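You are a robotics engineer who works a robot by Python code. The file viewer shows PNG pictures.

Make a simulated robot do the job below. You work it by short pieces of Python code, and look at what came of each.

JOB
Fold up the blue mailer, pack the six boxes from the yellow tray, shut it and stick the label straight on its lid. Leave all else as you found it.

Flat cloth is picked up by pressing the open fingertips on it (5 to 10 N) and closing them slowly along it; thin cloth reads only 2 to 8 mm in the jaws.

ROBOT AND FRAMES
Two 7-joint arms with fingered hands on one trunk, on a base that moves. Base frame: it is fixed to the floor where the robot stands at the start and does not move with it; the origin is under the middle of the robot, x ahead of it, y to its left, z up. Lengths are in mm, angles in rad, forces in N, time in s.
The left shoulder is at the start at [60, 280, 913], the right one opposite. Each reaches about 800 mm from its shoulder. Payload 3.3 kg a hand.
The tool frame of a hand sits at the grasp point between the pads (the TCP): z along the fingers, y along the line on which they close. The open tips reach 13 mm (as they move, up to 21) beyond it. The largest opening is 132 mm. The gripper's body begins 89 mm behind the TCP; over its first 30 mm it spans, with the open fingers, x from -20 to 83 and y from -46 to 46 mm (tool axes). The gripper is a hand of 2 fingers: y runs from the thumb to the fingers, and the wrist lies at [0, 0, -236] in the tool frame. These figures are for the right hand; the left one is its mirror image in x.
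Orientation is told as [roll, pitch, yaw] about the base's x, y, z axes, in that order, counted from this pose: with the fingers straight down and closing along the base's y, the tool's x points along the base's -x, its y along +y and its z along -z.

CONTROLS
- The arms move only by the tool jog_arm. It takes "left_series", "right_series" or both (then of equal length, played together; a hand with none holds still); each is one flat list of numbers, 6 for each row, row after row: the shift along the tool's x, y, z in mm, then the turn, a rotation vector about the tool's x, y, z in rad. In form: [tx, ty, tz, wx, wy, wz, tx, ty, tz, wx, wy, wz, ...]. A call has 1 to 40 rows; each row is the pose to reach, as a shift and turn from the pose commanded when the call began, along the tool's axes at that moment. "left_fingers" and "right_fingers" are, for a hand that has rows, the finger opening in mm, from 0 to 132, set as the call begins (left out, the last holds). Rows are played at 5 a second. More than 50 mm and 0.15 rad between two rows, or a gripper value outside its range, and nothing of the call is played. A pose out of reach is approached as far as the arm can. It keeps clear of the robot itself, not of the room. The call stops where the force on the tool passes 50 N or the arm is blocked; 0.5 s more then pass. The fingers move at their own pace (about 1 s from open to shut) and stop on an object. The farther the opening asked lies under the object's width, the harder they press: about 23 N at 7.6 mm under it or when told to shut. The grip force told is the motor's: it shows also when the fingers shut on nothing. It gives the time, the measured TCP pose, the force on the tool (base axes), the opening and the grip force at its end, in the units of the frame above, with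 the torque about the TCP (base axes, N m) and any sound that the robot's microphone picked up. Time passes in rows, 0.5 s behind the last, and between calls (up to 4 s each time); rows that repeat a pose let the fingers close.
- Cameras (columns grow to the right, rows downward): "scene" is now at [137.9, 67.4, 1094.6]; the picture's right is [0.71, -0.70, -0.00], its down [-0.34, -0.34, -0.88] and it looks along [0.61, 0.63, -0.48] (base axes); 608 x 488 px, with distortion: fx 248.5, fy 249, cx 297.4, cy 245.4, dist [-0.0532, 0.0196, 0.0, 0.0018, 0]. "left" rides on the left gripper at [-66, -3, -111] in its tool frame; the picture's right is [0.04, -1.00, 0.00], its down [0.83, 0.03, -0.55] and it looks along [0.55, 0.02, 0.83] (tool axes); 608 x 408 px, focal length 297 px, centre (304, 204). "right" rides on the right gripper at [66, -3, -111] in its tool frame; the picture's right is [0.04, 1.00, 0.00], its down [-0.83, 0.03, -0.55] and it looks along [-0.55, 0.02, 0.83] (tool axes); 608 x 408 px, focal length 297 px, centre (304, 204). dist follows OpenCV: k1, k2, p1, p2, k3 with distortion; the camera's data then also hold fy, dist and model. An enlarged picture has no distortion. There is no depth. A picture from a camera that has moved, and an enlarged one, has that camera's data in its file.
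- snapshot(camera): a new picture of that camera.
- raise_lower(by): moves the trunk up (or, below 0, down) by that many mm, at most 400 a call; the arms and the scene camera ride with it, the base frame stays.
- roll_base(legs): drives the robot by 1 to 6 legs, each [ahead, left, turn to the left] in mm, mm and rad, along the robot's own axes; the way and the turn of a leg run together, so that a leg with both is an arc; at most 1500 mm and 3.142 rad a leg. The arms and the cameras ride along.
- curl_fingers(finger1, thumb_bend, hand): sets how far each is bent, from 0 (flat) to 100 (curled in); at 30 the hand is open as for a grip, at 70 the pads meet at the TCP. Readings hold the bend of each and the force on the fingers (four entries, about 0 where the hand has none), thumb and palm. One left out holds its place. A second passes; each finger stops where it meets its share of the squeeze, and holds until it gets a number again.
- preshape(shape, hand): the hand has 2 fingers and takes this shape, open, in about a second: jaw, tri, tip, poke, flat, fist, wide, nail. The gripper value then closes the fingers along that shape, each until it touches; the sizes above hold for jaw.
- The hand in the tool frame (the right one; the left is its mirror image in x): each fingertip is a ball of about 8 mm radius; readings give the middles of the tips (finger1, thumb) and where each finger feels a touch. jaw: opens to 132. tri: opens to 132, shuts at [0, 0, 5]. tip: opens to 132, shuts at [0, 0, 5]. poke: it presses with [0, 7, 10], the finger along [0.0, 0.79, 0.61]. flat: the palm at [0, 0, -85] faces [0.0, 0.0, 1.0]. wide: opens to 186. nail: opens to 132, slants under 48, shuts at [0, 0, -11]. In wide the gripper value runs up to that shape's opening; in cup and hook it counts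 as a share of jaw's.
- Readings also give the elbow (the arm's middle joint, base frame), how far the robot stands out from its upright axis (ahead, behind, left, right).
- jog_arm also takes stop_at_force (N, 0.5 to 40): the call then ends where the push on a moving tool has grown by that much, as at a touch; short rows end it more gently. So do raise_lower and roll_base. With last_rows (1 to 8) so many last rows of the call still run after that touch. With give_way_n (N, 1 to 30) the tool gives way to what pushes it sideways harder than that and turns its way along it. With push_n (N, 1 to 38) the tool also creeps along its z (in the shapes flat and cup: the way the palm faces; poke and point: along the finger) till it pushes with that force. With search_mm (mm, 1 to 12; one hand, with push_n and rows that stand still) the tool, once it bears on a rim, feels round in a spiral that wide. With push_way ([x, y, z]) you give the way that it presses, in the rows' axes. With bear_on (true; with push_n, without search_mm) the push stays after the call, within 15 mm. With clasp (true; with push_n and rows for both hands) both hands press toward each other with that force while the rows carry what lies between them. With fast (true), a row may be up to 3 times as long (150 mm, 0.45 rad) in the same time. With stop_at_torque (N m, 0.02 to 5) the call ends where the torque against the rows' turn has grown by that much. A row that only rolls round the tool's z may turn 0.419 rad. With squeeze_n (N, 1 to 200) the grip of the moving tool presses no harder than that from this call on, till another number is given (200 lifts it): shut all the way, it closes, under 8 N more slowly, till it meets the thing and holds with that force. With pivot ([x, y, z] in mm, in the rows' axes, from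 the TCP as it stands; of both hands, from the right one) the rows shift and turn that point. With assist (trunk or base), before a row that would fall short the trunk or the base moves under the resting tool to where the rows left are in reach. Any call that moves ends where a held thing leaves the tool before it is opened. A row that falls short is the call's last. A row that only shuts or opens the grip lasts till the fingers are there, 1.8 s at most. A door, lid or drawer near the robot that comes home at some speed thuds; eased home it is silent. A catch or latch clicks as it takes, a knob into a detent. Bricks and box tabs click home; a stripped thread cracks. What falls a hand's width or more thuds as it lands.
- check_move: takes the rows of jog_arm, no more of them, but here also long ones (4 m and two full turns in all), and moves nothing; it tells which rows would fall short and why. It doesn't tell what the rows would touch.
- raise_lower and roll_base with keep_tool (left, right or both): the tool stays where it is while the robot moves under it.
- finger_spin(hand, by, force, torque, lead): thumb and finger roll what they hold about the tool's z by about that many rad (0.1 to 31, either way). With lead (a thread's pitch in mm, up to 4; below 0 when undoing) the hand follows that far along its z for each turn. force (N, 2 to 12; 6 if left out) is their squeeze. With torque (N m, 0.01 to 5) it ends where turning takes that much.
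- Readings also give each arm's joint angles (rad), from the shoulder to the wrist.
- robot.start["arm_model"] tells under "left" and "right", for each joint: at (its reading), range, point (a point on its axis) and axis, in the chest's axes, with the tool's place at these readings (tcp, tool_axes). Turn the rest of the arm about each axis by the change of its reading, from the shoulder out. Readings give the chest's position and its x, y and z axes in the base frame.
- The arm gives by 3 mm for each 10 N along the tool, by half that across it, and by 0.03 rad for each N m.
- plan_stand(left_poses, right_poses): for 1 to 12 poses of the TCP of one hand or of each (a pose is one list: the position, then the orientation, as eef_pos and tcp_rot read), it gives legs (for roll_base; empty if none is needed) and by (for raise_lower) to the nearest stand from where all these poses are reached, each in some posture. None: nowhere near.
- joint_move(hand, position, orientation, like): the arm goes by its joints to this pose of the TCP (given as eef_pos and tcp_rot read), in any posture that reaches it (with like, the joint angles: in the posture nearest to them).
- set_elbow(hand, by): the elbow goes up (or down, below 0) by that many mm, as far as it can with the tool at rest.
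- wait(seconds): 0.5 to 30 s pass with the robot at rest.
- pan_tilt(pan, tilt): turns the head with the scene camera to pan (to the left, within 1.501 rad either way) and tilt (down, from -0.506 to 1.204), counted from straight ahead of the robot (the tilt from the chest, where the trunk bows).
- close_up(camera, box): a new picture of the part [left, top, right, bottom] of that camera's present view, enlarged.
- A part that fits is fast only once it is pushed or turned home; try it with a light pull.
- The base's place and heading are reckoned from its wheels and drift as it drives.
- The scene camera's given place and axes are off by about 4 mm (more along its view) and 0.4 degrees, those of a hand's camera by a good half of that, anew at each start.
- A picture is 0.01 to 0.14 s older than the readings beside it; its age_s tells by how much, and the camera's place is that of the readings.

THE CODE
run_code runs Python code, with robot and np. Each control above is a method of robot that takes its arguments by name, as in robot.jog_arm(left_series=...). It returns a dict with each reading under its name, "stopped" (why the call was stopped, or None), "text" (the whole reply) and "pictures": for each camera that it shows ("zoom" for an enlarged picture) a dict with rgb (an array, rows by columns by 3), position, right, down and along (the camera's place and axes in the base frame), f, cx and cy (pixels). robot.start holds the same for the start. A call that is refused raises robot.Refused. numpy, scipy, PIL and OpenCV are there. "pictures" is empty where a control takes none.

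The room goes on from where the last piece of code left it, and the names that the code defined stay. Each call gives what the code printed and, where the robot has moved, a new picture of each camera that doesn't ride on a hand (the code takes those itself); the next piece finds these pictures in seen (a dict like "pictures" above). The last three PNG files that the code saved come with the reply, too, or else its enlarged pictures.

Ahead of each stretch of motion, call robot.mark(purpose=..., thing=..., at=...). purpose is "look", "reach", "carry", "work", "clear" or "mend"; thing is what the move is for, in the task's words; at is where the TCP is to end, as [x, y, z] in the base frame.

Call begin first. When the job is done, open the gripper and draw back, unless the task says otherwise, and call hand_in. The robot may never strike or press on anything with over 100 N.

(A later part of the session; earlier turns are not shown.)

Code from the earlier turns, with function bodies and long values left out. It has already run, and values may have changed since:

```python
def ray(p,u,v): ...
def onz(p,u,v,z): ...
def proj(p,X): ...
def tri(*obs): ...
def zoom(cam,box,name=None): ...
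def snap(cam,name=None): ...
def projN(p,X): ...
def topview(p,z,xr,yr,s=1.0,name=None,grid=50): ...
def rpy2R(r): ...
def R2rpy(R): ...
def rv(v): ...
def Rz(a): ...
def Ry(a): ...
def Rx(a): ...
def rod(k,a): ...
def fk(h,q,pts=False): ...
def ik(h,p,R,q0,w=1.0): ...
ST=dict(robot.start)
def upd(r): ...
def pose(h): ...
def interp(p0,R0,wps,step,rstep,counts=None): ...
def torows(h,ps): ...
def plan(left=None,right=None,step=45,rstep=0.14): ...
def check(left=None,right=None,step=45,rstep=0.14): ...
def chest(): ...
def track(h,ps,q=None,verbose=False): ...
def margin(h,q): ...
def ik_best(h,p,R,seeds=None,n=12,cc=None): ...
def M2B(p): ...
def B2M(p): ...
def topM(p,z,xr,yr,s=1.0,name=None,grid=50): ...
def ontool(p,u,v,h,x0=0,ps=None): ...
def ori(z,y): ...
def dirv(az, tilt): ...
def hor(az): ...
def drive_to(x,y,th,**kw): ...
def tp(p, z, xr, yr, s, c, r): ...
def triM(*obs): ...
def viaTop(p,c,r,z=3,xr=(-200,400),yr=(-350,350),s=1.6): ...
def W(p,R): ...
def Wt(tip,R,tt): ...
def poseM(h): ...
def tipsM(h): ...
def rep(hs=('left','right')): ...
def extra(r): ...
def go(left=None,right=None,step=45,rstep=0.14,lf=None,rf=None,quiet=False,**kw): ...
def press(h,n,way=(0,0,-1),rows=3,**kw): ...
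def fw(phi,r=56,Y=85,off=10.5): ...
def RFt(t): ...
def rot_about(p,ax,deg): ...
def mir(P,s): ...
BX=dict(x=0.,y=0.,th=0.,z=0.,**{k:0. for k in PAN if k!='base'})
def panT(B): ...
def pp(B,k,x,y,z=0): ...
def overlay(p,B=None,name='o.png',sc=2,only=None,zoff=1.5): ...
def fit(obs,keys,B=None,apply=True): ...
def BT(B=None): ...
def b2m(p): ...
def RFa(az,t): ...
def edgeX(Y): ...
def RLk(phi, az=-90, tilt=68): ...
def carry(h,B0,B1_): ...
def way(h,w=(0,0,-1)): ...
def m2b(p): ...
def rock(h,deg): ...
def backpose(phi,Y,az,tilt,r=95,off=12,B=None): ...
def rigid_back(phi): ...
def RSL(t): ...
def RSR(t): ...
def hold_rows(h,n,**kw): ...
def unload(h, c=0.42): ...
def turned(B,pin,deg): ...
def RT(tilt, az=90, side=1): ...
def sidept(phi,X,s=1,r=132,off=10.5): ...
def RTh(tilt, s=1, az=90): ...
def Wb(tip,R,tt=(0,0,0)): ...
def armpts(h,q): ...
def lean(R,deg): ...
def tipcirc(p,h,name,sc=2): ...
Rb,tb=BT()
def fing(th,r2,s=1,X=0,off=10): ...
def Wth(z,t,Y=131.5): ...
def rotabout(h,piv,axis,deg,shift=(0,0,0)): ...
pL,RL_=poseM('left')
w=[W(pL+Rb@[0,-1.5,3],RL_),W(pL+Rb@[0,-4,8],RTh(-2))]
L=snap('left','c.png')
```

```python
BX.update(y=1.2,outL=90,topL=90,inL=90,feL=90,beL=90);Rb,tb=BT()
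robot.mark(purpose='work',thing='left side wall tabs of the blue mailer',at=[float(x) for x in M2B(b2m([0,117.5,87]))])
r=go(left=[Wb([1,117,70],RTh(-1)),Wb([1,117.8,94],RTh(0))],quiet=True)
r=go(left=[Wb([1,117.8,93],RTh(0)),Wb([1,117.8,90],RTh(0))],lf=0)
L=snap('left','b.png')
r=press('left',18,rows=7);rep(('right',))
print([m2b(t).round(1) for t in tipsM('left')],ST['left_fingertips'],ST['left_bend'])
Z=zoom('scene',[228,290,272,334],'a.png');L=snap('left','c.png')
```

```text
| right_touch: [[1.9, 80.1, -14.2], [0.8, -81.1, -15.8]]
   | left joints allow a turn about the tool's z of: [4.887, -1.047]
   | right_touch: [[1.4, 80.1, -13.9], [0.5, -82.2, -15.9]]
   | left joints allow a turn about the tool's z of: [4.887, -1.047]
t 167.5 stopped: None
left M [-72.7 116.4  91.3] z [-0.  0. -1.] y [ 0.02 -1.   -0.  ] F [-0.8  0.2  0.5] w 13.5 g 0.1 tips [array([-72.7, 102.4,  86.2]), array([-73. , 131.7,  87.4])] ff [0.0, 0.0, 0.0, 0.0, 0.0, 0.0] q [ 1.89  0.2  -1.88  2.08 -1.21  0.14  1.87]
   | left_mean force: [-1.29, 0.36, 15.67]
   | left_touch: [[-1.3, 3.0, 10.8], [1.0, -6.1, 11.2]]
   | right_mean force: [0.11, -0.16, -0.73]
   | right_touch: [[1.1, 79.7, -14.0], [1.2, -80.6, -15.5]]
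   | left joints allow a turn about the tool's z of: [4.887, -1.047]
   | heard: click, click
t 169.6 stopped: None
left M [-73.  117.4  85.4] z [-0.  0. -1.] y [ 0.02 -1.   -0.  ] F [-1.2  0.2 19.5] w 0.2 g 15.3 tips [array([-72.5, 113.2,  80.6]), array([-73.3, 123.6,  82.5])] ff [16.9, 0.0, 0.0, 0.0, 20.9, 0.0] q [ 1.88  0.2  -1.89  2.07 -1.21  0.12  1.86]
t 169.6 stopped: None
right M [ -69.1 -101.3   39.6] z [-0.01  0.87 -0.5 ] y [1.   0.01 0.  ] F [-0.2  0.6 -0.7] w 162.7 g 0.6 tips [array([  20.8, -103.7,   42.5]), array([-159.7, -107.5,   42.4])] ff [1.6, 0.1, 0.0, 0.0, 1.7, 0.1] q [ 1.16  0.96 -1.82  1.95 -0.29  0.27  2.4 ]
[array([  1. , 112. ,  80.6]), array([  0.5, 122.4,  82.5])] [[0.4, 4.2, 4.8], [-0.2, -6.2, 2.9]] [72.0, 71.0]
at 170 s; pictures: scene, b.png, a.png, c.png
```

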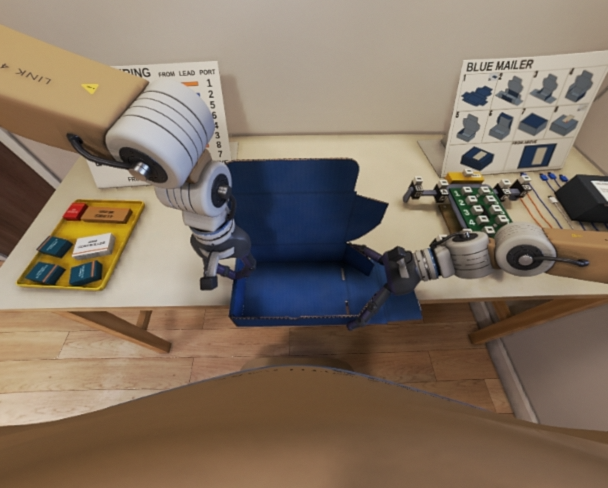

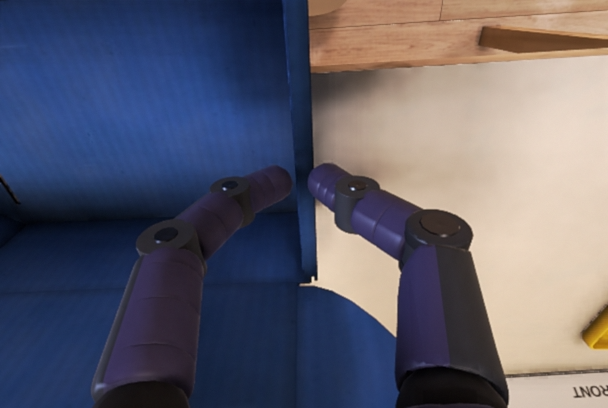

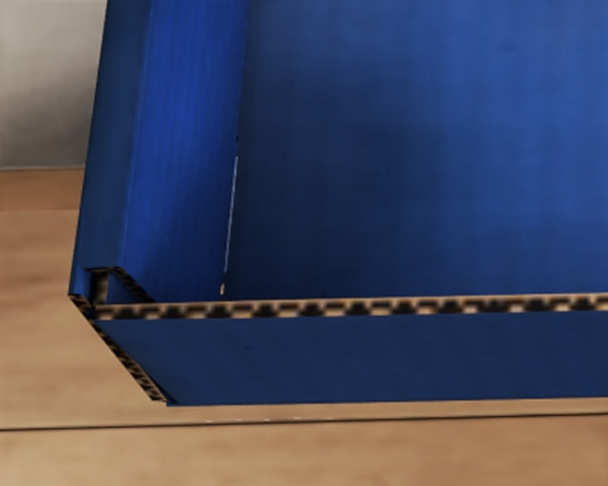

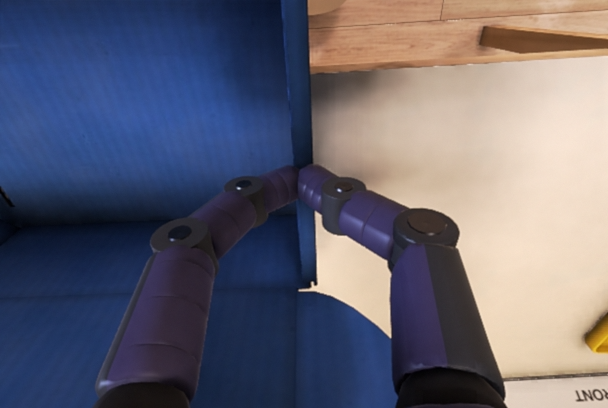

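```python
T172=[0,0,-7];T5=[0,0,5]
RD=[Wb([0,-150,40],RSR(60),T172),Wb([0,-197,37],RSR(60),T172)]
robot.mark(purpose='reach',thing='right ears of the blue mailer',at=[float(x) for x in RD[-1][0]])
r=go(right=RD,rf=172,squeeze_n=200);rep(('left',))
S=zoom('scene',[130,120,440,368],'a.png');R_=snap('right','c.png')
```

```text
| left_touch: [[-1.0, 2.8, 11.2], [0.5, -5.6, 12.1]]
   | right joints allow a turn about the tool's z of: [0.698, -5.411]
t 170.7 stopped: None
right M [ -67.8 -191.8   34.4] z [-0.02  0.87 -0.49] y [1.   0.02 0.  ] F [-0.9 -0.4  0. ] w 172.9 g 0.1 tips [array([  27.6, -196.5,   38.4]), array([-161.7, -201.9,   38.5])] ff [0.0, 0.1, 0.0, 0.0, 0.1, 0.0] q [ 1.18  1.14 -1.83  1.84 -0.37  0.55  2.25]
t 170.7 stopped: None
left M [-72.9 117.4  85.5] z [-0.  0. -1.] y [ 0.02 -1.   -0.  ] F [-1.4 -0.7 17.9] w 0.2 g 23.3 tips [array([-72.4, 113.2,  80.7]), array([-73.2, 123.6,  82.6])] ff [25.7, 0.1, 0.1, 0.1, 28.5, 0.0] q [ 1.88  0.2  -1.89  2.07 -1.21  0.12  1.86]
at 171 s; pictures: scene, a.png, c.png
```

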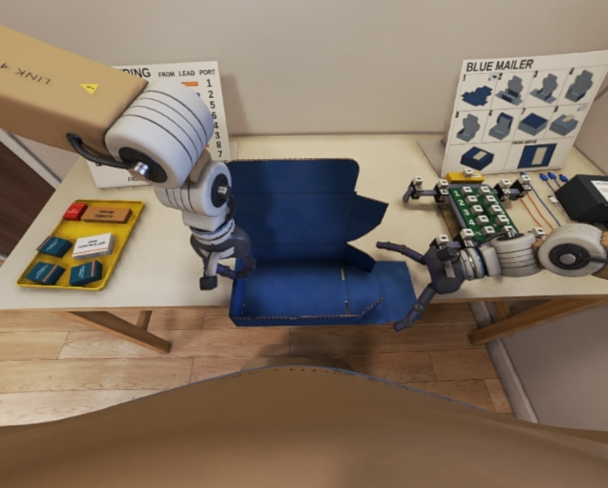

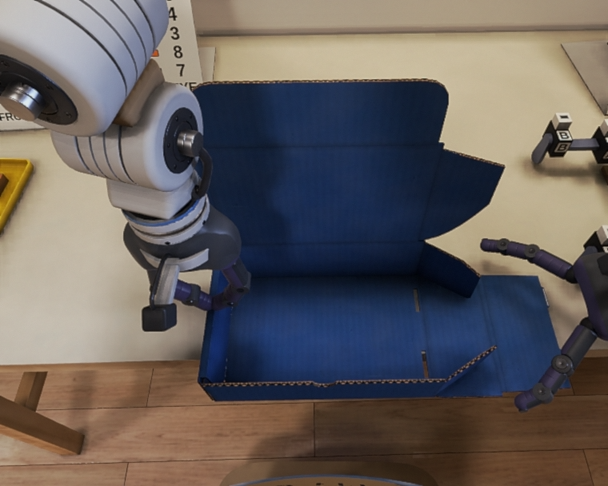

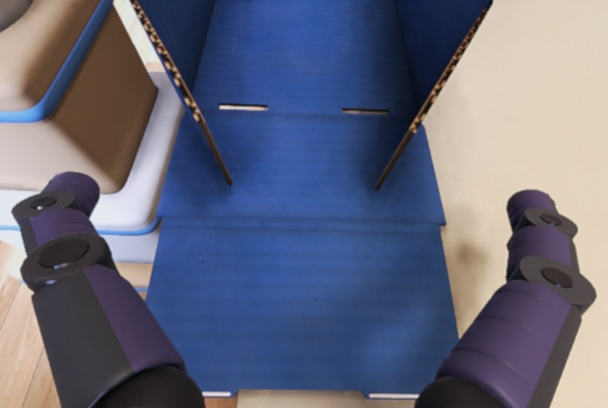

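```python
fit([(R_,'outR',(-78,-193.4,1.5),(156,217)),(R_,'outR',(78,-193.4,1.5),(445,225)),(R_,'base',(-56,-111,1.5),(219,103)),(R_,'base',(56,-111,1.5),(389,110)),(R_,'feR',(-79,-188.8,0),(230,185)),(R_,'beR',(79,-188.8,0),(377,190)),(R_,'feR',(-132,-188.8,0),(198,118)),(R_,'beR',(131,-188.8,0),(413,126))],['x','y','th','feR','beR','front','back'])
Rb,tb=BT();overlay(R_,name='a.png');overlay(S,name='b.png')
```

```text
{'x': -72.1, 'y': 0.5, 'th': 1.5, 'feR': 32.8, 'beR': 32.8, 'front': 85.4, 'back': 85.7} res mm [-1.2 -0.7  1.5 -0.6 -0.2 -1.1  0.3 -1.6  1.4  1.4 -2.1  1.1 -0.6 -0.1  1.   0.7]
at 171 s; pictures: a.png, b.png
```

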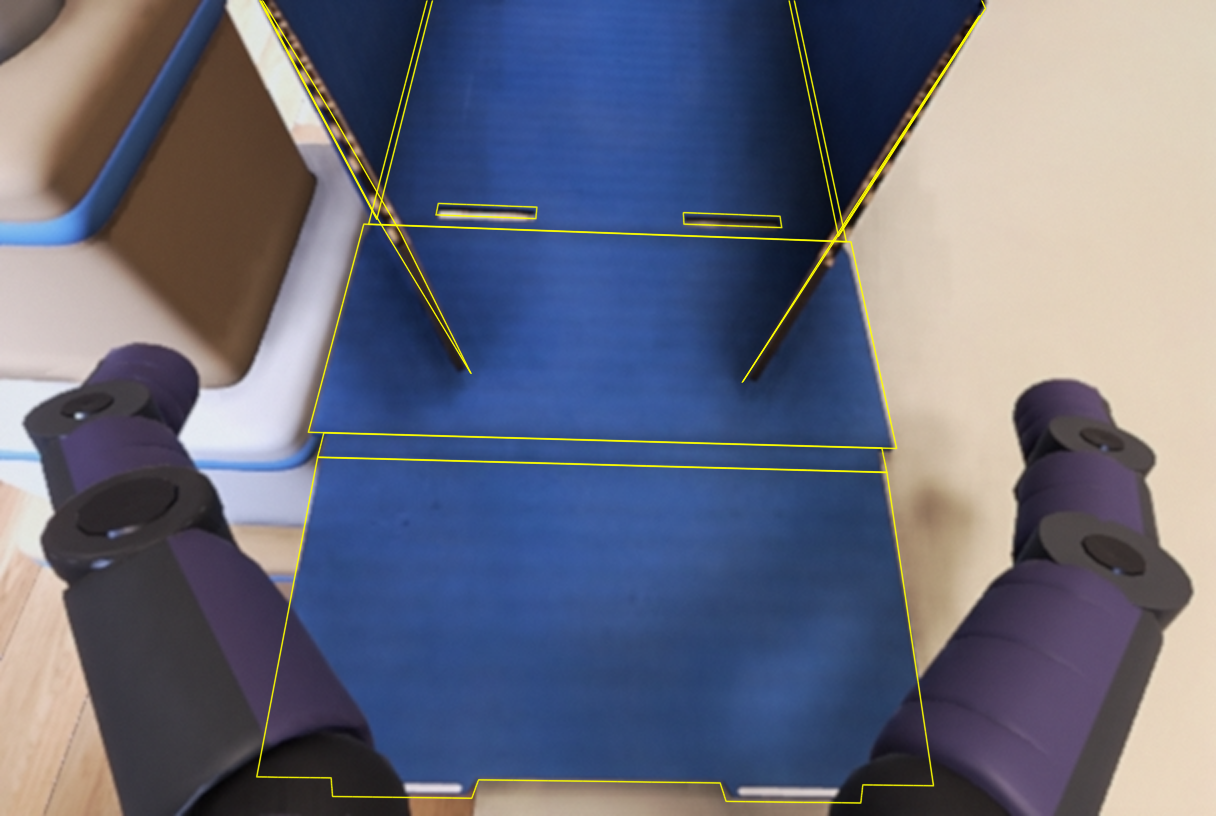

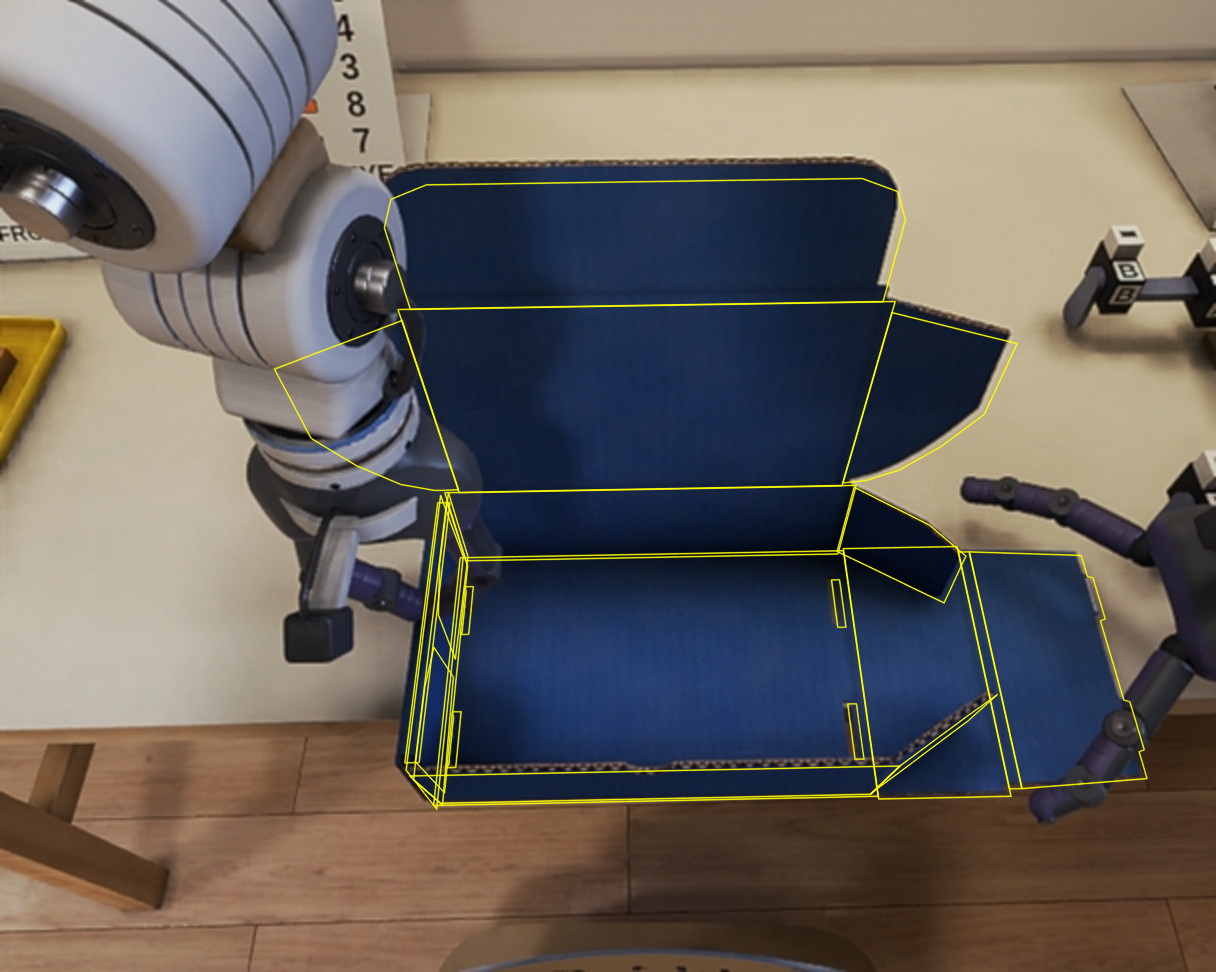

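```python
RE=[Wb([0,y,z],RSR(60),T5) for y,z in [(-187,31.5),(-185,31),(-181,30.5),(-168,30),(-152,30),(-137,30),(-124,30),(-112,30)]]
RE2=[Wb([0,y,30],RSR(60),T5) for y in (-107,-102,-97,-92,-87,-82,-77)]
robot.mark(purpose='work',thing='right ears of the blue mailer',at=[float(x) for x in RE2[-1][0]])
r=go(right=RE,rf=86);rep(('left',))
R_=snap('right','b.png')
if not r['stopped'] and np.linalg.norm(ST['right_force'])<8:
    r=go(right=RE2,stop_at_force=3.5);rep(('left',))
print([m2b(t).round(1) for t in tipsM('right')])
S=zoom('scene',[130,120,440,368],'a.png');R_=snap('right','c.png')
```

```text
| left_touch: [[1.1, 1.7, 12.5], [-0.5, -6.5, 12.2]]
   | right_touch: [[5.2, 38.4, 15.0], [4.2, -54.2, 14.2]]
   | right joints allow a turn about the tool's z of: [0.698, -5.411]
t 172.8 stopped: None
right M [ -68.9 -116.8   31.7] z [-0.03  0.86 -0.51] y [ 1.    0.03 -0.  ] F [ 0.1 -2.1 -0.1] w 74.9 g 8.3 tips [array([ -31. , -111.4,   29.3]), array([-118.3, -114.8,   29.4])] ff [0.9, 0.0, 0.0, 0.1, 1.0, 0.0] q [ 1.16  0.98 -1.81  1.92 -0.33  0.33  2.36]
t 172.8 stopped: None
left M [-74.3 117.4  86.4] z [ 0.  0. -1.] y [ 0.02 -1.   -0.  ] F [ 1.4  2.1 18.5] w 0.2 g 23.0 tips [array([-74.6, 113.8,  81.2]), array([-74.6, 123.6,  83.5])] ff [25.0, 0.1, 0.1, 0.1, 32.6, 0.0] q [ 1.88  0.2  -1.89  2.07 -1.21  0.12  1.86]
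   | left_touch: [[1.7, 1.8, 12.7], [-1.1, -6.9, 11.8]]
   | right_touch: [[1.5, 65.7, -12.1], [5.4, -54.9, 13.5]]
   | right joints allow a turn about the tool's z of: [0.698, -5.585]
t 175.6 stopped: None
right M [-70.3 -80.1  32. ] z [-0.02  0.87 -0.5 ] y [ 1.    0.02 -0.  ] F [-0.1 -1.1  0. ] w 81.2 g 0.3 tips [array([-22.1, -73.8,  29.2]), array([-121.4,  -76.6,   29.5])] ff [1.3, 0.0, 0.0, 0.0, 0.8, 0.1] q [ 1.12  0.89 -1.78  1.93 -0.3   0.23  2.4 ]
t 175.6 stopped: None
left M [-74.3 117.4  86.4] z [ 0.  0. -1.] y [ 0.01 -1.   -0.  ] F [ 0.7  1.4 17.5] w 0.2 g 23.4 tips [array([-73.9, 114.2,  82.5]), array([-74.6, 123.6,  83.5])] ff [25.6, 0.1, 0.0, 0.0, 32.3, 0.0] q [ 1.88  0.2  -1.89  2.07 -1.21  0.12  1.86]
[array([ 48. , -75.6,  29.2]), array([-51.3, -75.8,  29.5])]
at 176 s; pictures: scene, b.png, a.png, c.png
```

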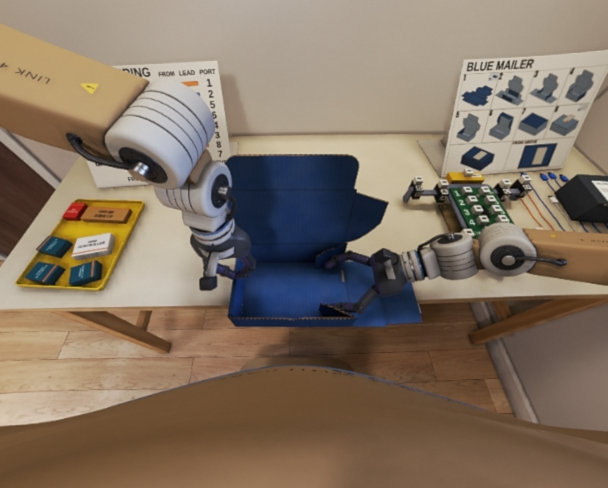

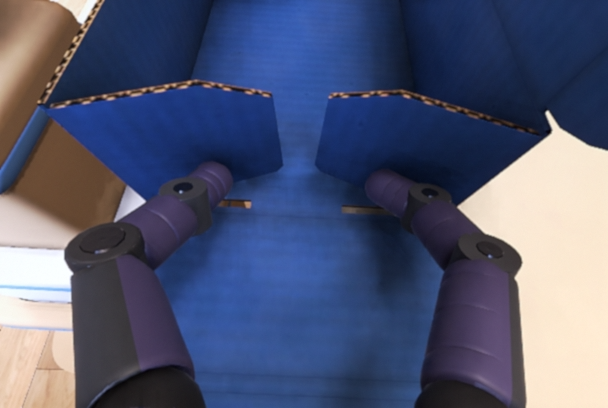

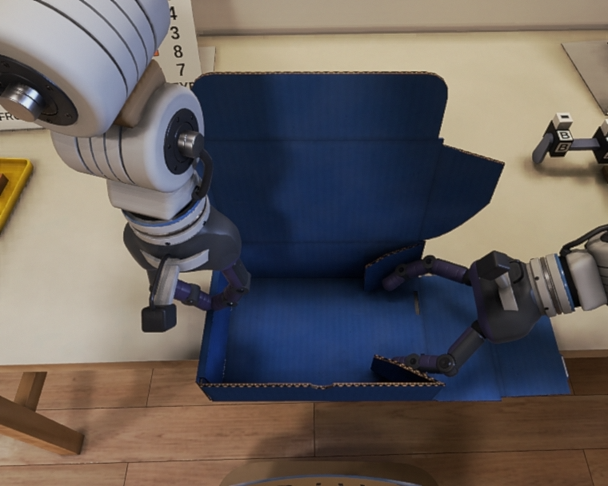

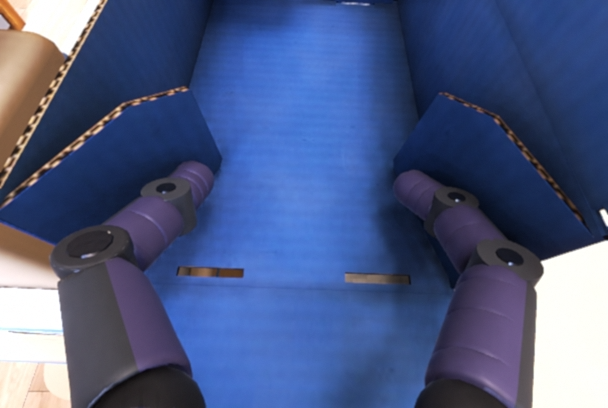

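```python
r=go(right=[Wb([0,-75,30],RSR(60),T5),Wb([0,-75.5,30],RSR(60),T5)],rf=106)
R_=snap('right','b.png')
RF=[Wb([0,y,30],RSR(60),T5) for y in (-88,-99,-107,-114,-120,-126,-132,-146)]
robot.mark(purpose='clear',thing='right ears of the blue mailer',at=[float(x) for x in RF[-1][0]])
r=go(right=RF);rep(('left',))
S=zoom('scene',[130,120,440,368],'a.png');R_=snap('right','c.png')
```

```text
| left_touch: [[0.1, 1.9, 12.3], [0.1, -7.1, 11.7]]
   | right_touch: [[-0.6, 71.6, -14.1], [2.4, -71.3, 8.5]]
   | right joints allow a turn about the tool's z of: [0.698, -5.585]
t 176.5 stopped: None
right M [-69.  -79.   33.6] z [-0.02  0.87 -0.5 ] y [ 1.    0.02 -0.  ] F [-1.3  1.  -0.6] w 102.6 g 0.0 tips [array([ -9.5, -72.5,  30.6]), array([-132.4,  -76.2,   30.3])] ff [2.7, 0.1, 0.0, 0.0, 1.0, 0.0] q [ 1.12  0.89 -1.78  1.93 -0.3   0.23  2.41]
   | left_touch: [[0.0, 1.9, 11.8], [1.3, -6.7, 12.1]]
   | right joints allow a turn about the tool's z of: [0.698, -5.411]
t 178.8 stopped: None
right M [ -68.  -148.9   32.5] z [-0.03  0.86 -0.5 ] y [1.   0.03 0.  ] F [-1.4 -0.4  0.4] w 104.5 g 0.0 tips [array([  -7.6, -142.6,   30.7]), array([-130.3, -146.8,   30. ])] ff [0.1, 0.0, 0.0, 0.0, 0.1, 0.0] q [ 1.17  1.05 -1.82  1.89 -0.34  0.42  2.31]
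t 178.8 stopped: None
left M [-74.3 117.3  86.4] z [ 0.  0. -1.] y [ 0.02 -1.   -0.  ] F [ 0.1  0.4 17.6] w 0.2 g 23.1 tips [array([-74. , 114.1,  82.5]), array([-74.6, 123.5,  83.5])] ff [26.1, 0.0, 0.0, 0.0, 32.6, 0.0] q [ 1.88  0.2  -1.89  2.07 -1.21  0.12  1.87]
at 179 s; pictures: scene, b.png, a.png, c.png
```

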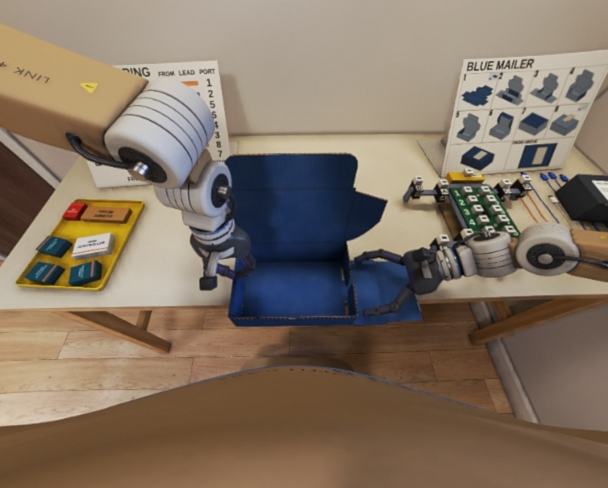

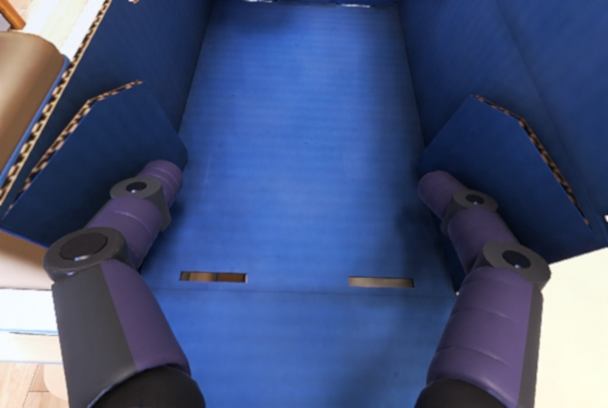

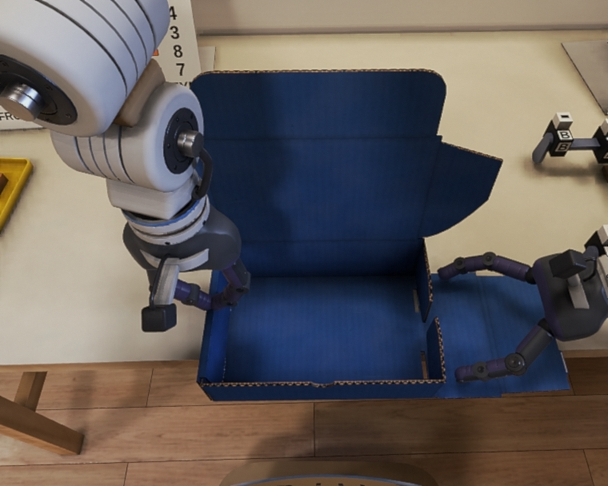

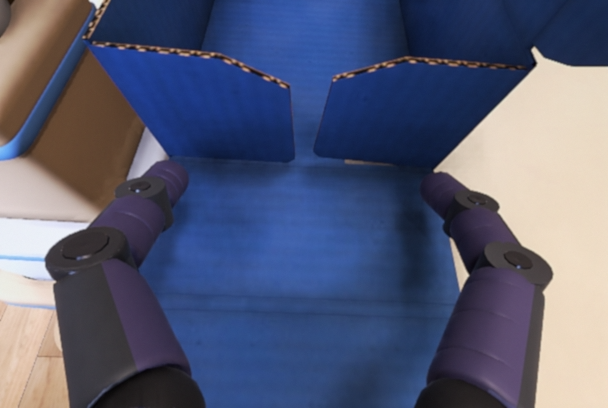

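```python
fit([(R_,'feR',(-79,-188.8,-1.5),(294,161)),(R_,'beR',(79,-188.8,-1.5),(314,154)),(R_,'feR',(-132,-188.8,0),(289,85)),(R_,'beR',(131,-188.8,0),(333,78)),(R_,'feR',(-147,-120,0),(91,42)),(R_,'beR',(146,-120,0),(526,67)),(R_,'outR',(78,-193.4,1.5),(469,305))],['x','y','feR','beR','front','back'],apply=False)
FR=[0,35,5];TR=[0,-35.5,5]
def RR_(t,az=90): return RTh(t,-1,az)
def rollz(R,deg): return R@Rz(np.radians(deg))
print((rollz(RSR(60),-90)-RR_(60)).round(2))
RG=[Wb([-15,-205,52],rollz(RR_(62,88),66),T5),Wb([-55,-286,52],rollz(RR_(70,84),30),T5),Wb([-62,-308,-5],RR_(76,80),T5),Wb([-57,-297,-24],RR_(78,80),FR),Wb([-50,-260,-27],RR_(78,80),FR)]
RH=[Wb(sidept(ph,X,-1,r),RR_(t,az),FR) for ph,X,r,t,az in [(-1,-50,139,77,80),(5,-50,139,75,80),(12,-50,139,72,80),(20,-50,139,68,81),(29,-50,139,63,82),(39,-48,139,58,83)]]
RI=[Wb(sidept(ph,X,-1,r),RR_(t,az),FR) for ph,X,r,t,az in [(49,-36,138,55,85),(59,-22,138,52,87),(69,-10,137,50,89),(78,-2,137,48,90),(87,0,136,46,90)]]+[Wb(fing(10,54,-1),RR_(45),FR),Wb(fing(20,53,-1),RR_(43.5),FR),Wb(fing(30,52,-1),RR_(42),FR)]
check(right=RG+RH+RI)
q=np.array(ST['right_joint angles'])
for w in RG+RH[::2]+RI[::3]:
    q,e=track('right',[w],q);print(q.round(2),round(e,1),armpts('right',q)[3:].tolist())
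```

```text
{'x': -72.6, 'y': 2.7, 'feR': 87.3, 'beR': 91.9, 'front': 85.7, 'back': 85.6} res mm [ 0.4  0.8  0.8  0.5 -0.8 -1.   0.9 -0.5  1.   0.7 -1.3  1.  -1.1 -0.2]
[[0. 0. 0.]
 [0. 0. 0.]
 [0. 0. 0.]]
check 29 rows: every row is in reach
right fingertips at the last pose, as now bent (base frame): [[508.0, 361.0, 968.0], [533.0, 273.0, 885.0]]
[ 1.22  1.25 -1.87  1.92 -0.34  0.57  1.84] 0.0 [[-183.0, -551.0, 333.0], [-48.0, -456.0, 219.0], [-22.0, -418.0, 165.0], [-21.0, -369.0, 139.0]]
[ 1.14  1.44 -1.99  1.78 -0.19  0.91  1.08] 0.0 [[-237.0, -567.0, 345.0], [-111.0, -533.0, 194.0], [-79.0, -512.0, 135.0], [-73.0, -460.0, 116.0]]
[ 0.73  1.27 -1.91  1.44  0.32  1.11  0.73] 0.0 [[-223.0, -552.0, 292.0], [-147.0, -550.0, 107.0], [-103.0, -539.0, 53.0], [-93.0, -486.0, 40.0]]
[ 0.47  1.05 -1.68  1.1   0.37  1.25  0.75] 0.0 [[-217.0, -521.0, 231.0], [-147.0, -540.0, 45.0], [-99.0, -537.0, -8.0], [-90.0, -484.0, -19.0]]
[ 0.53  1.03 -1.74  1.21  0.34  1.12  0.72] 0.0 [[-208.0, -517.0, 229.0], [-137.0, -512.0, 42.0], [-92.0, -500.0, -11.0], [-83.0, -447.0, -22.0]]
[ 0.59  1.1  -1.78  1.32  0.3   1.06  0.7 ] 0.0 [[-209.0, -529.0, 248.0], [-135.0, -515.0, 63.0], [-92.0, -499.0, 9.0], [-83.0, -446.0, -3.0]]
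[ 0.76  1.26 -1.84  1.59  0.1   0.9   0.61] 0.0 [[-217.0, -551.0, 294.0], [-128.0, -518.0, 118.0], [-92.0, -496.0, 61.0], [-83.0, -444.0, 45.0]]
[ 0.96  1.43 -1.77  1.89 -0.26  0.66  0.56] 0.0 [[-237.0, -566.0, 338.0], [-110.0, -506.0, 196.0], [-82.0, -476.0, 138.0], [-75.0, -428.0, 113.0]]
[ 1.15  1.44 -1.65  2.09 -0.54  0.46  0.71] 0.0 [[-231.0, -567.0, 353.0], [-79.0, -472.0, 265.0], [-55.0, -436.0, 209.0], [-51.0, -392.0, 177.0]]
[ 1.37  1.2  -1.57  2.14 -0.77  0.33  0.96] 0.0 [[-160.0, -544.0, 354.0], [-21.0, -403.0, 323.0], [-2.0, -363.0, 269.0], [-2.0, -322.0, 232.0]]
[ 1.42  1.02 -1.56  2.2  -0.83  0.16  1.16] 0.0 [[-114.0, -517.0, 353.0], [-10.0, -347.0, 339.0], [0.0, -302.0, 285.0], [0.0, -264.0, 245.0]]
at 179 s; pictures: scene
```

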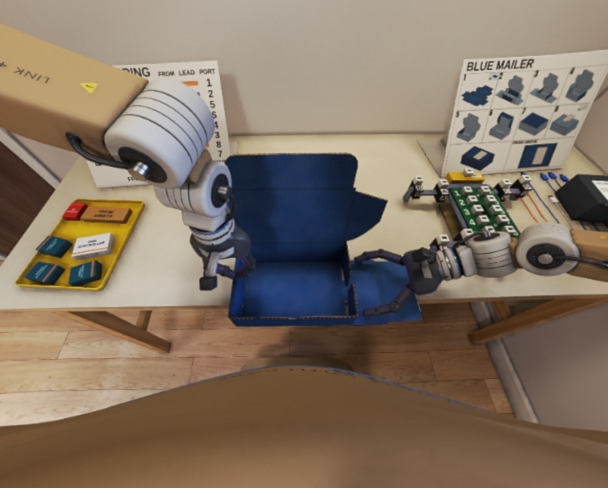

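```python
BX.update(x=-72.4,y=2.0,feR=87.3,beR=91.9);Rb,tb=BT()
RG=[Wb([-15,-205,52],rollz(RR_(62,88),66),T5),Wb([-55,-286,52],rollz(RR_(70,84),30),T5),Wb([-62,-308,-5],RR_(76,80),T5),Wb([-57,-297,-24],RR_(78,80),FR),Wb([-50,-260,-27],RR_(78,80),FR)]
RH=[Wb(sidept(ph,X,-1,r),RR_(t,az),FR) for ph,X,r,t,az in [(-1,-50,139,77,80),(5,-50,139,75,80),(12,-50,139,72,80),(20,-50,139,68,81),(29,-50,139,63,82),(39,-48,139,58,83)]]
robot.mark(purpose='reach',thing='right side flap of the blue mailer',at=[float(x) for x in RG[-1][0]])
r=go(right=RG,rf=54,rstep=0.145)
R_=snap('right','b.png')
if not r['stopped'] and max(ST['right_finger forces'])<2 and np.linalg.norm(ST['right_force'])<3:
    robot.mark(purpose='work',thing='right side flap of the blue mailer',at=[float(x) for x in RH[-1][0]])
    r=go(right=RH);rep(('left',))
S=zoom('scene',[130,120,440,368],'a.png');R_=snap('right','c.png')
```

```text
| left_touch: [[-1.1, 1.9, 12.4], [1.3, -6.5, 12.2]]
   | right joints allow a turn about the tool's z of: [3.491, -4.538]
t 182.3 stopped: None
right M [-120.8 -271.6  -60.6] z [ 0.15  0.97 -0.2 ] y [0.03 0.2  0.98] F [-0.1  0.7  0. ] w 54.1 g 0.0 tips [array([-119.1, -260.1,  -27.7]), array([-121.2, -274.8,  -95.7])] ff [0.0, 0.1, 0.1, 0.0, 0.0, 0.0] q [ 0.55  1.02 -1.84  1.19  0.51  1.11  0.83]
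   | left_touch: [[-0.4, 1.5, 11.9], [1.1, -6.8, 12.3]]
   | right_touch: [[0.6, 55.9, -8.5], -]
   | right joints allow a turn about the tool's z of: [2.269, -3.665]
t 184.0 stopped: None
right M [-114.8 -256.6   52.9] z [ 0.08  0.84 -0.53] y [0.05 0.53 0.85] F [-0.3 -0.2 -1. ] w 53.7 g 0.1 tips [array([-112.3, -234.7,   78.6]), array([-116. , -271.7,   21.1])] ff [0.9, 0.1, 0.1, 0.1, 0.0, 0.1] q [ 1.35  1.46 -2.04  2.04 -0.37  0.54  0.63]
t 184.0 stopped: None
left M [-72.3 118.3  85.3] z [ 0.    0.01 -1.  ] y [ 0.02 -1.   -0.01] F [ 0.2  2.9 17. ] w 0.2 g 22.8 tips [array([-71.9, 115. ,  81.4]), array([-72.4, 126.2,  81.4])] ff [25.5, 0.0, 0.1, 0.0, 31.8, 0.0] q [ 1.88  0.2  -1.89  2.07 -1.22  0.13  1.86]
at 184 s; pictures: scene, b.png, a.png, c.png
```

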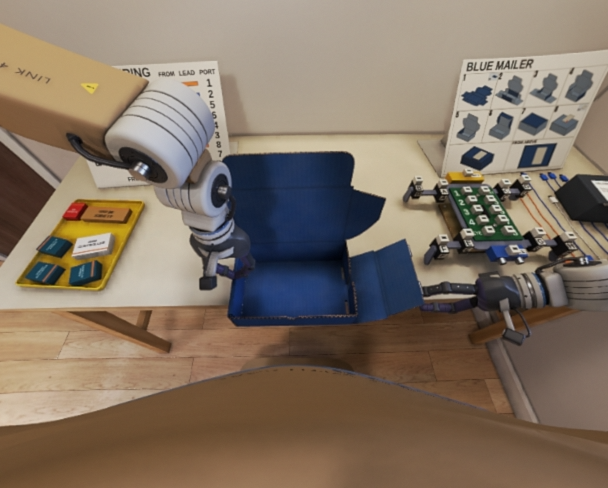

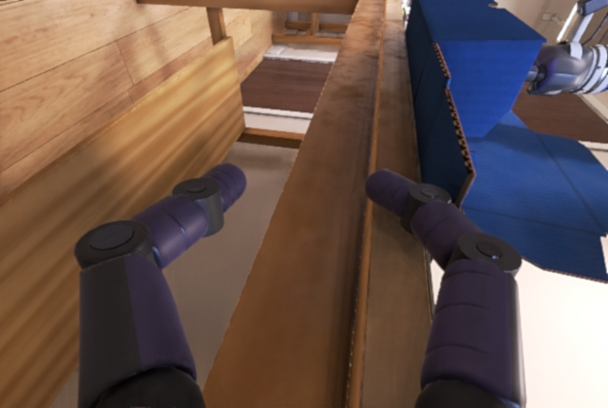

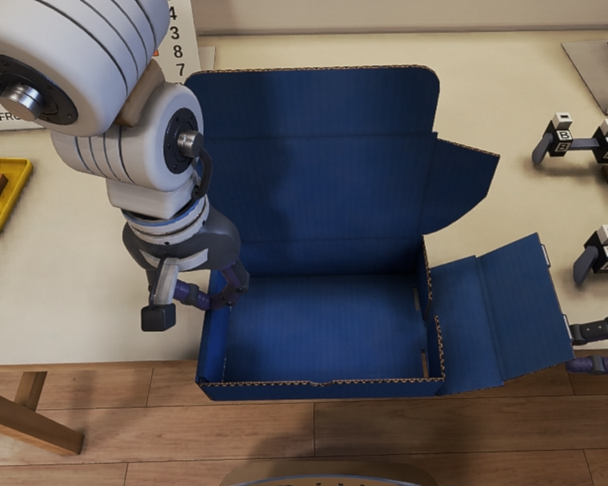

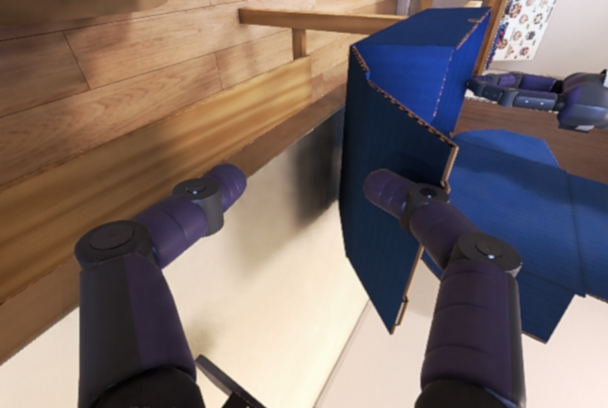

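```python
B4=fit([(S,'inR',(70,-270.3,1.5),(537,233)),(S,'inR',(-70,-270.3,1.5),(573,358)),(S,'outR',(78,-193.4,1.5),(475,255)),(S,'outR',(-78,-193.4,1.5),(504,386)),(S,'front',(-149,-117.5,0),(444,379)),(S,'front',(-149,117.5,0),(197,383)),(S,'front',(-76.5,117.5,-1.5),(213,401))],['outR','topR','x','y','th','front'],apply=False)
overlay(S,B4,name='a.png')
```

```text
{'outR': 29.9, 'topR': 16.7, 'x': -68.5, 'y': 4.9, 'th': 1.3, 'front': 86.6} res mm [-1.8  2.3 -0.2  0.7 -1.7  1.1 -3.1 -0.6  0.7 -0.   2.9  0.2  3.2 -0.9]
at 184 s; pictures: a.png
```

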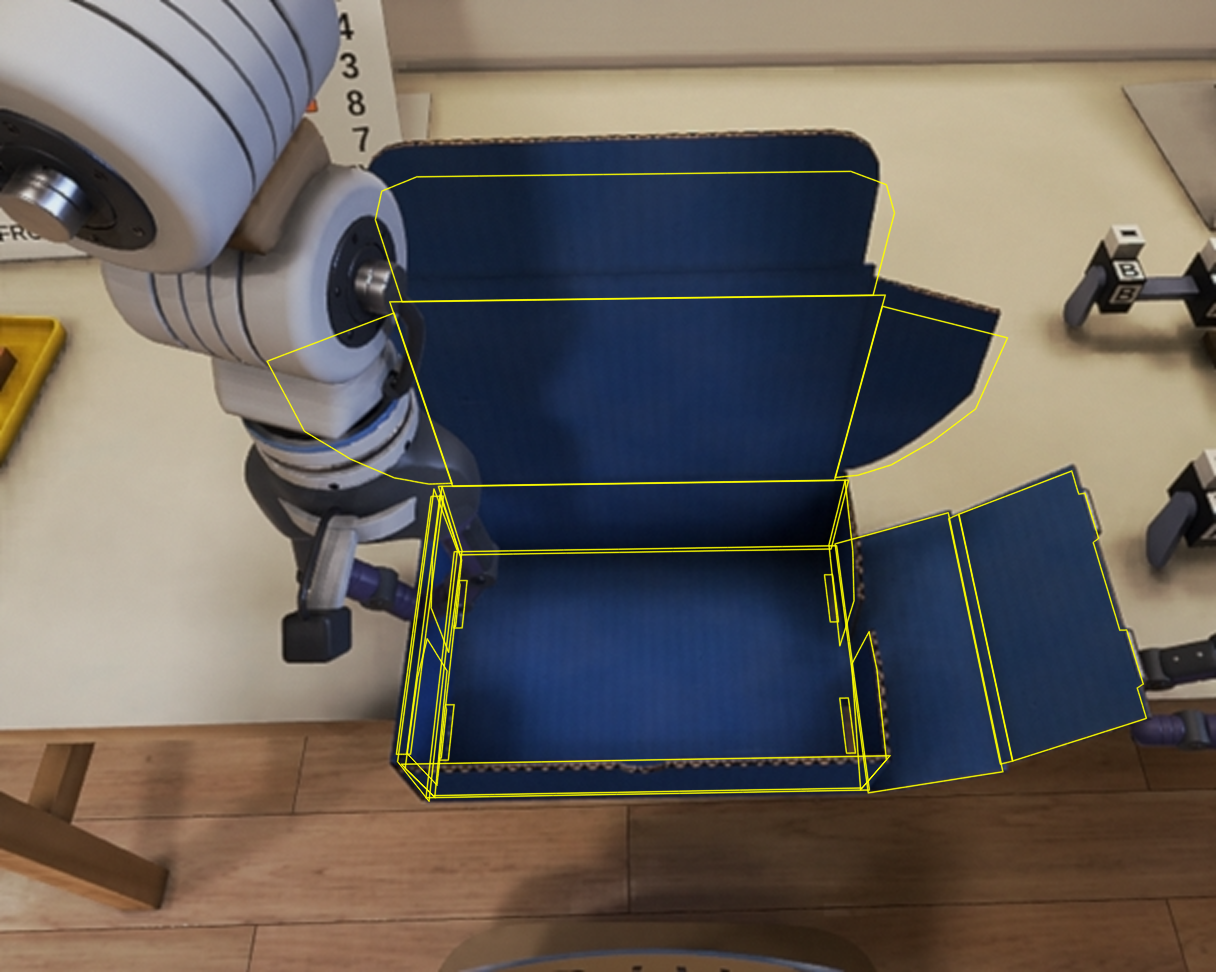

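```python
BX.update(x=-71.5,y=3.0,th=1.4);Rb,tb=BT()
RI=[Wb(sidept(ph,X,-1,r),RR_(t,az),FR) for ph,X,r,t,az in [(49,-38,137,55,85),(59,-25,137,52,87),(69,-12,136,50,89),(78,-3,136,48,90),(87,0,135,46,90)]]+[Wb(fing(10,54,-1),RR_(45),FR),Wb(fing(20,53,-1),RR_(43.5),FR),Wb(fing(30,52,-1),RR_(42),FR)]
RJ=[Wb(fing(th,r2,-1),RR_(t),FR) for th,r2,t in [(42,51,39),(55,50,35),(68,49,31),(80,48,27),(92,48,22),(105,49,17.3)]]
robot.mark(purpose='work',thing='right side wall of the blue mailer',at=[float(x) for x in RJ[-1][0]])
r=go(right=RI+RJ[:2]);rep(('left',))
print([m2b(t).round(1) for t in tipsM('right')])
S=zoom('scene',[130,120,440,368],'a.png');R_=snap('right','c.png')
```

```text
| left_touch: [[-1.5, 2.5, 12.0], [0.6, -6.6, 12.0]]
   | right_touch: [[-0.7, 35.0, 15.0], -]
   | right joints allow a turn about the tool's z of: [1.571, -4.363]
t 186.5 stopped: None
right M [ -66.9 -111.8  101.2] z [-0.01  0.58 -0.82] y [-0.02  0.82  0.58] F [ 0.4 -1.   1.5] w 54.2 g 0.0 tips [array([-66.9, -80.8, 117.5]), array([ -66. , -138.1,   77.7])] ff [2.5, 0.0, 0.1, 0.1, 0.0, 0.0] q [ 1.68  0.8  -1.83  2.22 -0.77  0.05  1.37]
t 186.5 stopped: None
left M [-72.9 118.7  84.5] z [ 0.    0.01 -1.  ] y [ 0.02 -1.   -0.  ] F [ 0.9  1.5 16.8] w 0.2 g 23.0 tips [array([-72.6, 115.5,  80.6]), array([-72.5, 125.2,  81. ])] ff [26.3, 0.0, 0.1, 0.0, 31.3, 0.1] q [ 1.89  0.2  -1.89  2.07 -1.22  0.13  1.87]
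[array([  2.6, -83.9, 117.5]), array([   2.1, -141.2,   77.7])]
at 186 s; pictures: scene, a.png, c.png
```

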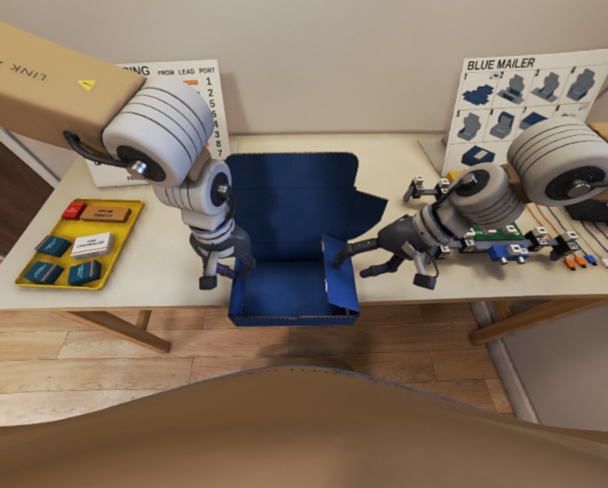

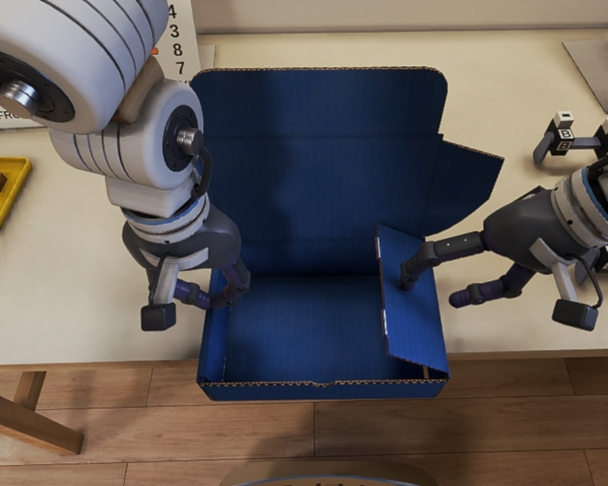

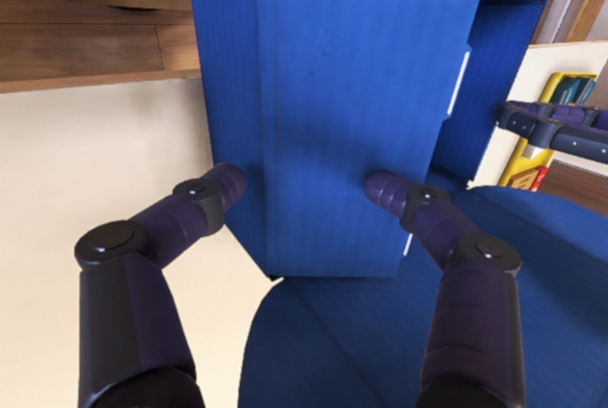

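```python
def WthR(z,t,Y=-131.5): return Wb([0,Y,z],RR_(t),TR)
RK=RJ[2:]+[WthR(43,11),WthR(35,5)]
r=go(right=RK);rep(('left',))
print([m2b(t).round(1) for t in tipsM('right')])
R_=snap('right','b.png')
if not r['stopped'] and max(ST['right_finger forces'])<7 and ST['right_finger forces'][0]>0.6:
    p0=m2b(poseM('right')[0])
    RL=[Wb([0,p0[1]+(-117.5-p0[1])*k/7,p0[2]+(33-p0[2])*min(1,k/5)],RR_(5+3*k/7)) for k in range(1,8)]
    r=go(right=RL,rf=0);rep(('left',))
    print([m2b(t).round(1) for t in tipsM('right')],ST['right_fingertips'])
S=zoom('scene',[130,120,440,368],'a.png');Z=zoom('scene',[315,250,395,335],'c.png')
```

```text
| left_touch: [[-1.0, 1.2, 12.3], [1.5, -7.1, 13.3]]
   | right_touch: [[-0.9, 30.8, 11.2], [0.0, -27.9, 5.1]]
   | right joints allow a turn about the tool's z of: [1.222, -4.887]
t 188.1 stopped: None
right M [-70.5 -92.3  44.7] z [-0.    0.08 -1.  ] y [-0.02  1.    0.08] F [-0.6 -0.8  1.6] w 52.6 g 3.7 tips [array([-70.9, -58.2,  42.2]), array([ -69. , -126.3,   38.6])] ff [2.2, 0.0, 0.1, 0.0, 3.2, 0.1] q [ 1.74  0.16 -1.92  1.98 -1.13 -0.01  1.78]
t 188.1 stopped: None
left M [-72.9 119.2  84.5] z [ 0.  0. -1.] y [ 0.02 -1.   -0.  ] F [-0.3  0.9 18. ] w 0.2 g 23.0 tips [array([-72.5, 116. ,  80.6]), array([-72.4, 125.7,  81. ])] ff [26.8, 0.1, 0.0, 0.0, 32.3, 0.1] q [ 1.88  0.19 -1.9   2.07 -1.21  0.12  1.87]
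[array([ -0.9, -61.2,  42.2]), array([  -0.7, -129.3,   38.6])]
   | left_touch: [[-1.0, 2.1, 12.5], [0.1, -6.7, 12.8]]
   | right_touch: [[0.7, 13.5, 4.1], [0.1, -8.0, 2.6]]
   | right joints allow a turn about the tool's z of: [1.396, -4.712]
t 190.2 stopped: None
right M [ -68.  -111.1   35.6] z [ 0.    0.14 -0.99] y [-0.03  0.99  0.14] F [-3.4  3.1 11.2] w 24.9 g 22.1 tips [array([-69. , -94.2,  34.9]), array([ -67.6, -124.5,   32. ])] ff [19.5, 0.0, 0.0, 0.1, 14.9, 0.0] q [ 1.71  0.29 -1.95  2.04 -1.07 -0.07  1.68]
t 190.2 stopped: None
left M [-73.  119.3  84.4] z [ 0.  0. -1.] y [ 0.02 -1.   -0.  ] F [ 0.8 -0.7 18.3] w 0.2 g 22.8 tips [array([-72.6, 116. ,  80.5]), array([-72.5, 125.7,  80.9])] ff [27.6, 0.0, 0.0, 0.0, 31.3, 0.0] q [ 1.88  0.19 -1.9   2.06 -1.21  0.12  1.86]
[array([  0.1, -97.2,  34.9]), array([   0.8, -127.6,   32. ])] [[0.5, 16.6, 3.1], [-0.1, -13.8, 1.7]]
at 190 s; pictures: scene, b.png, a.png, c.png
```

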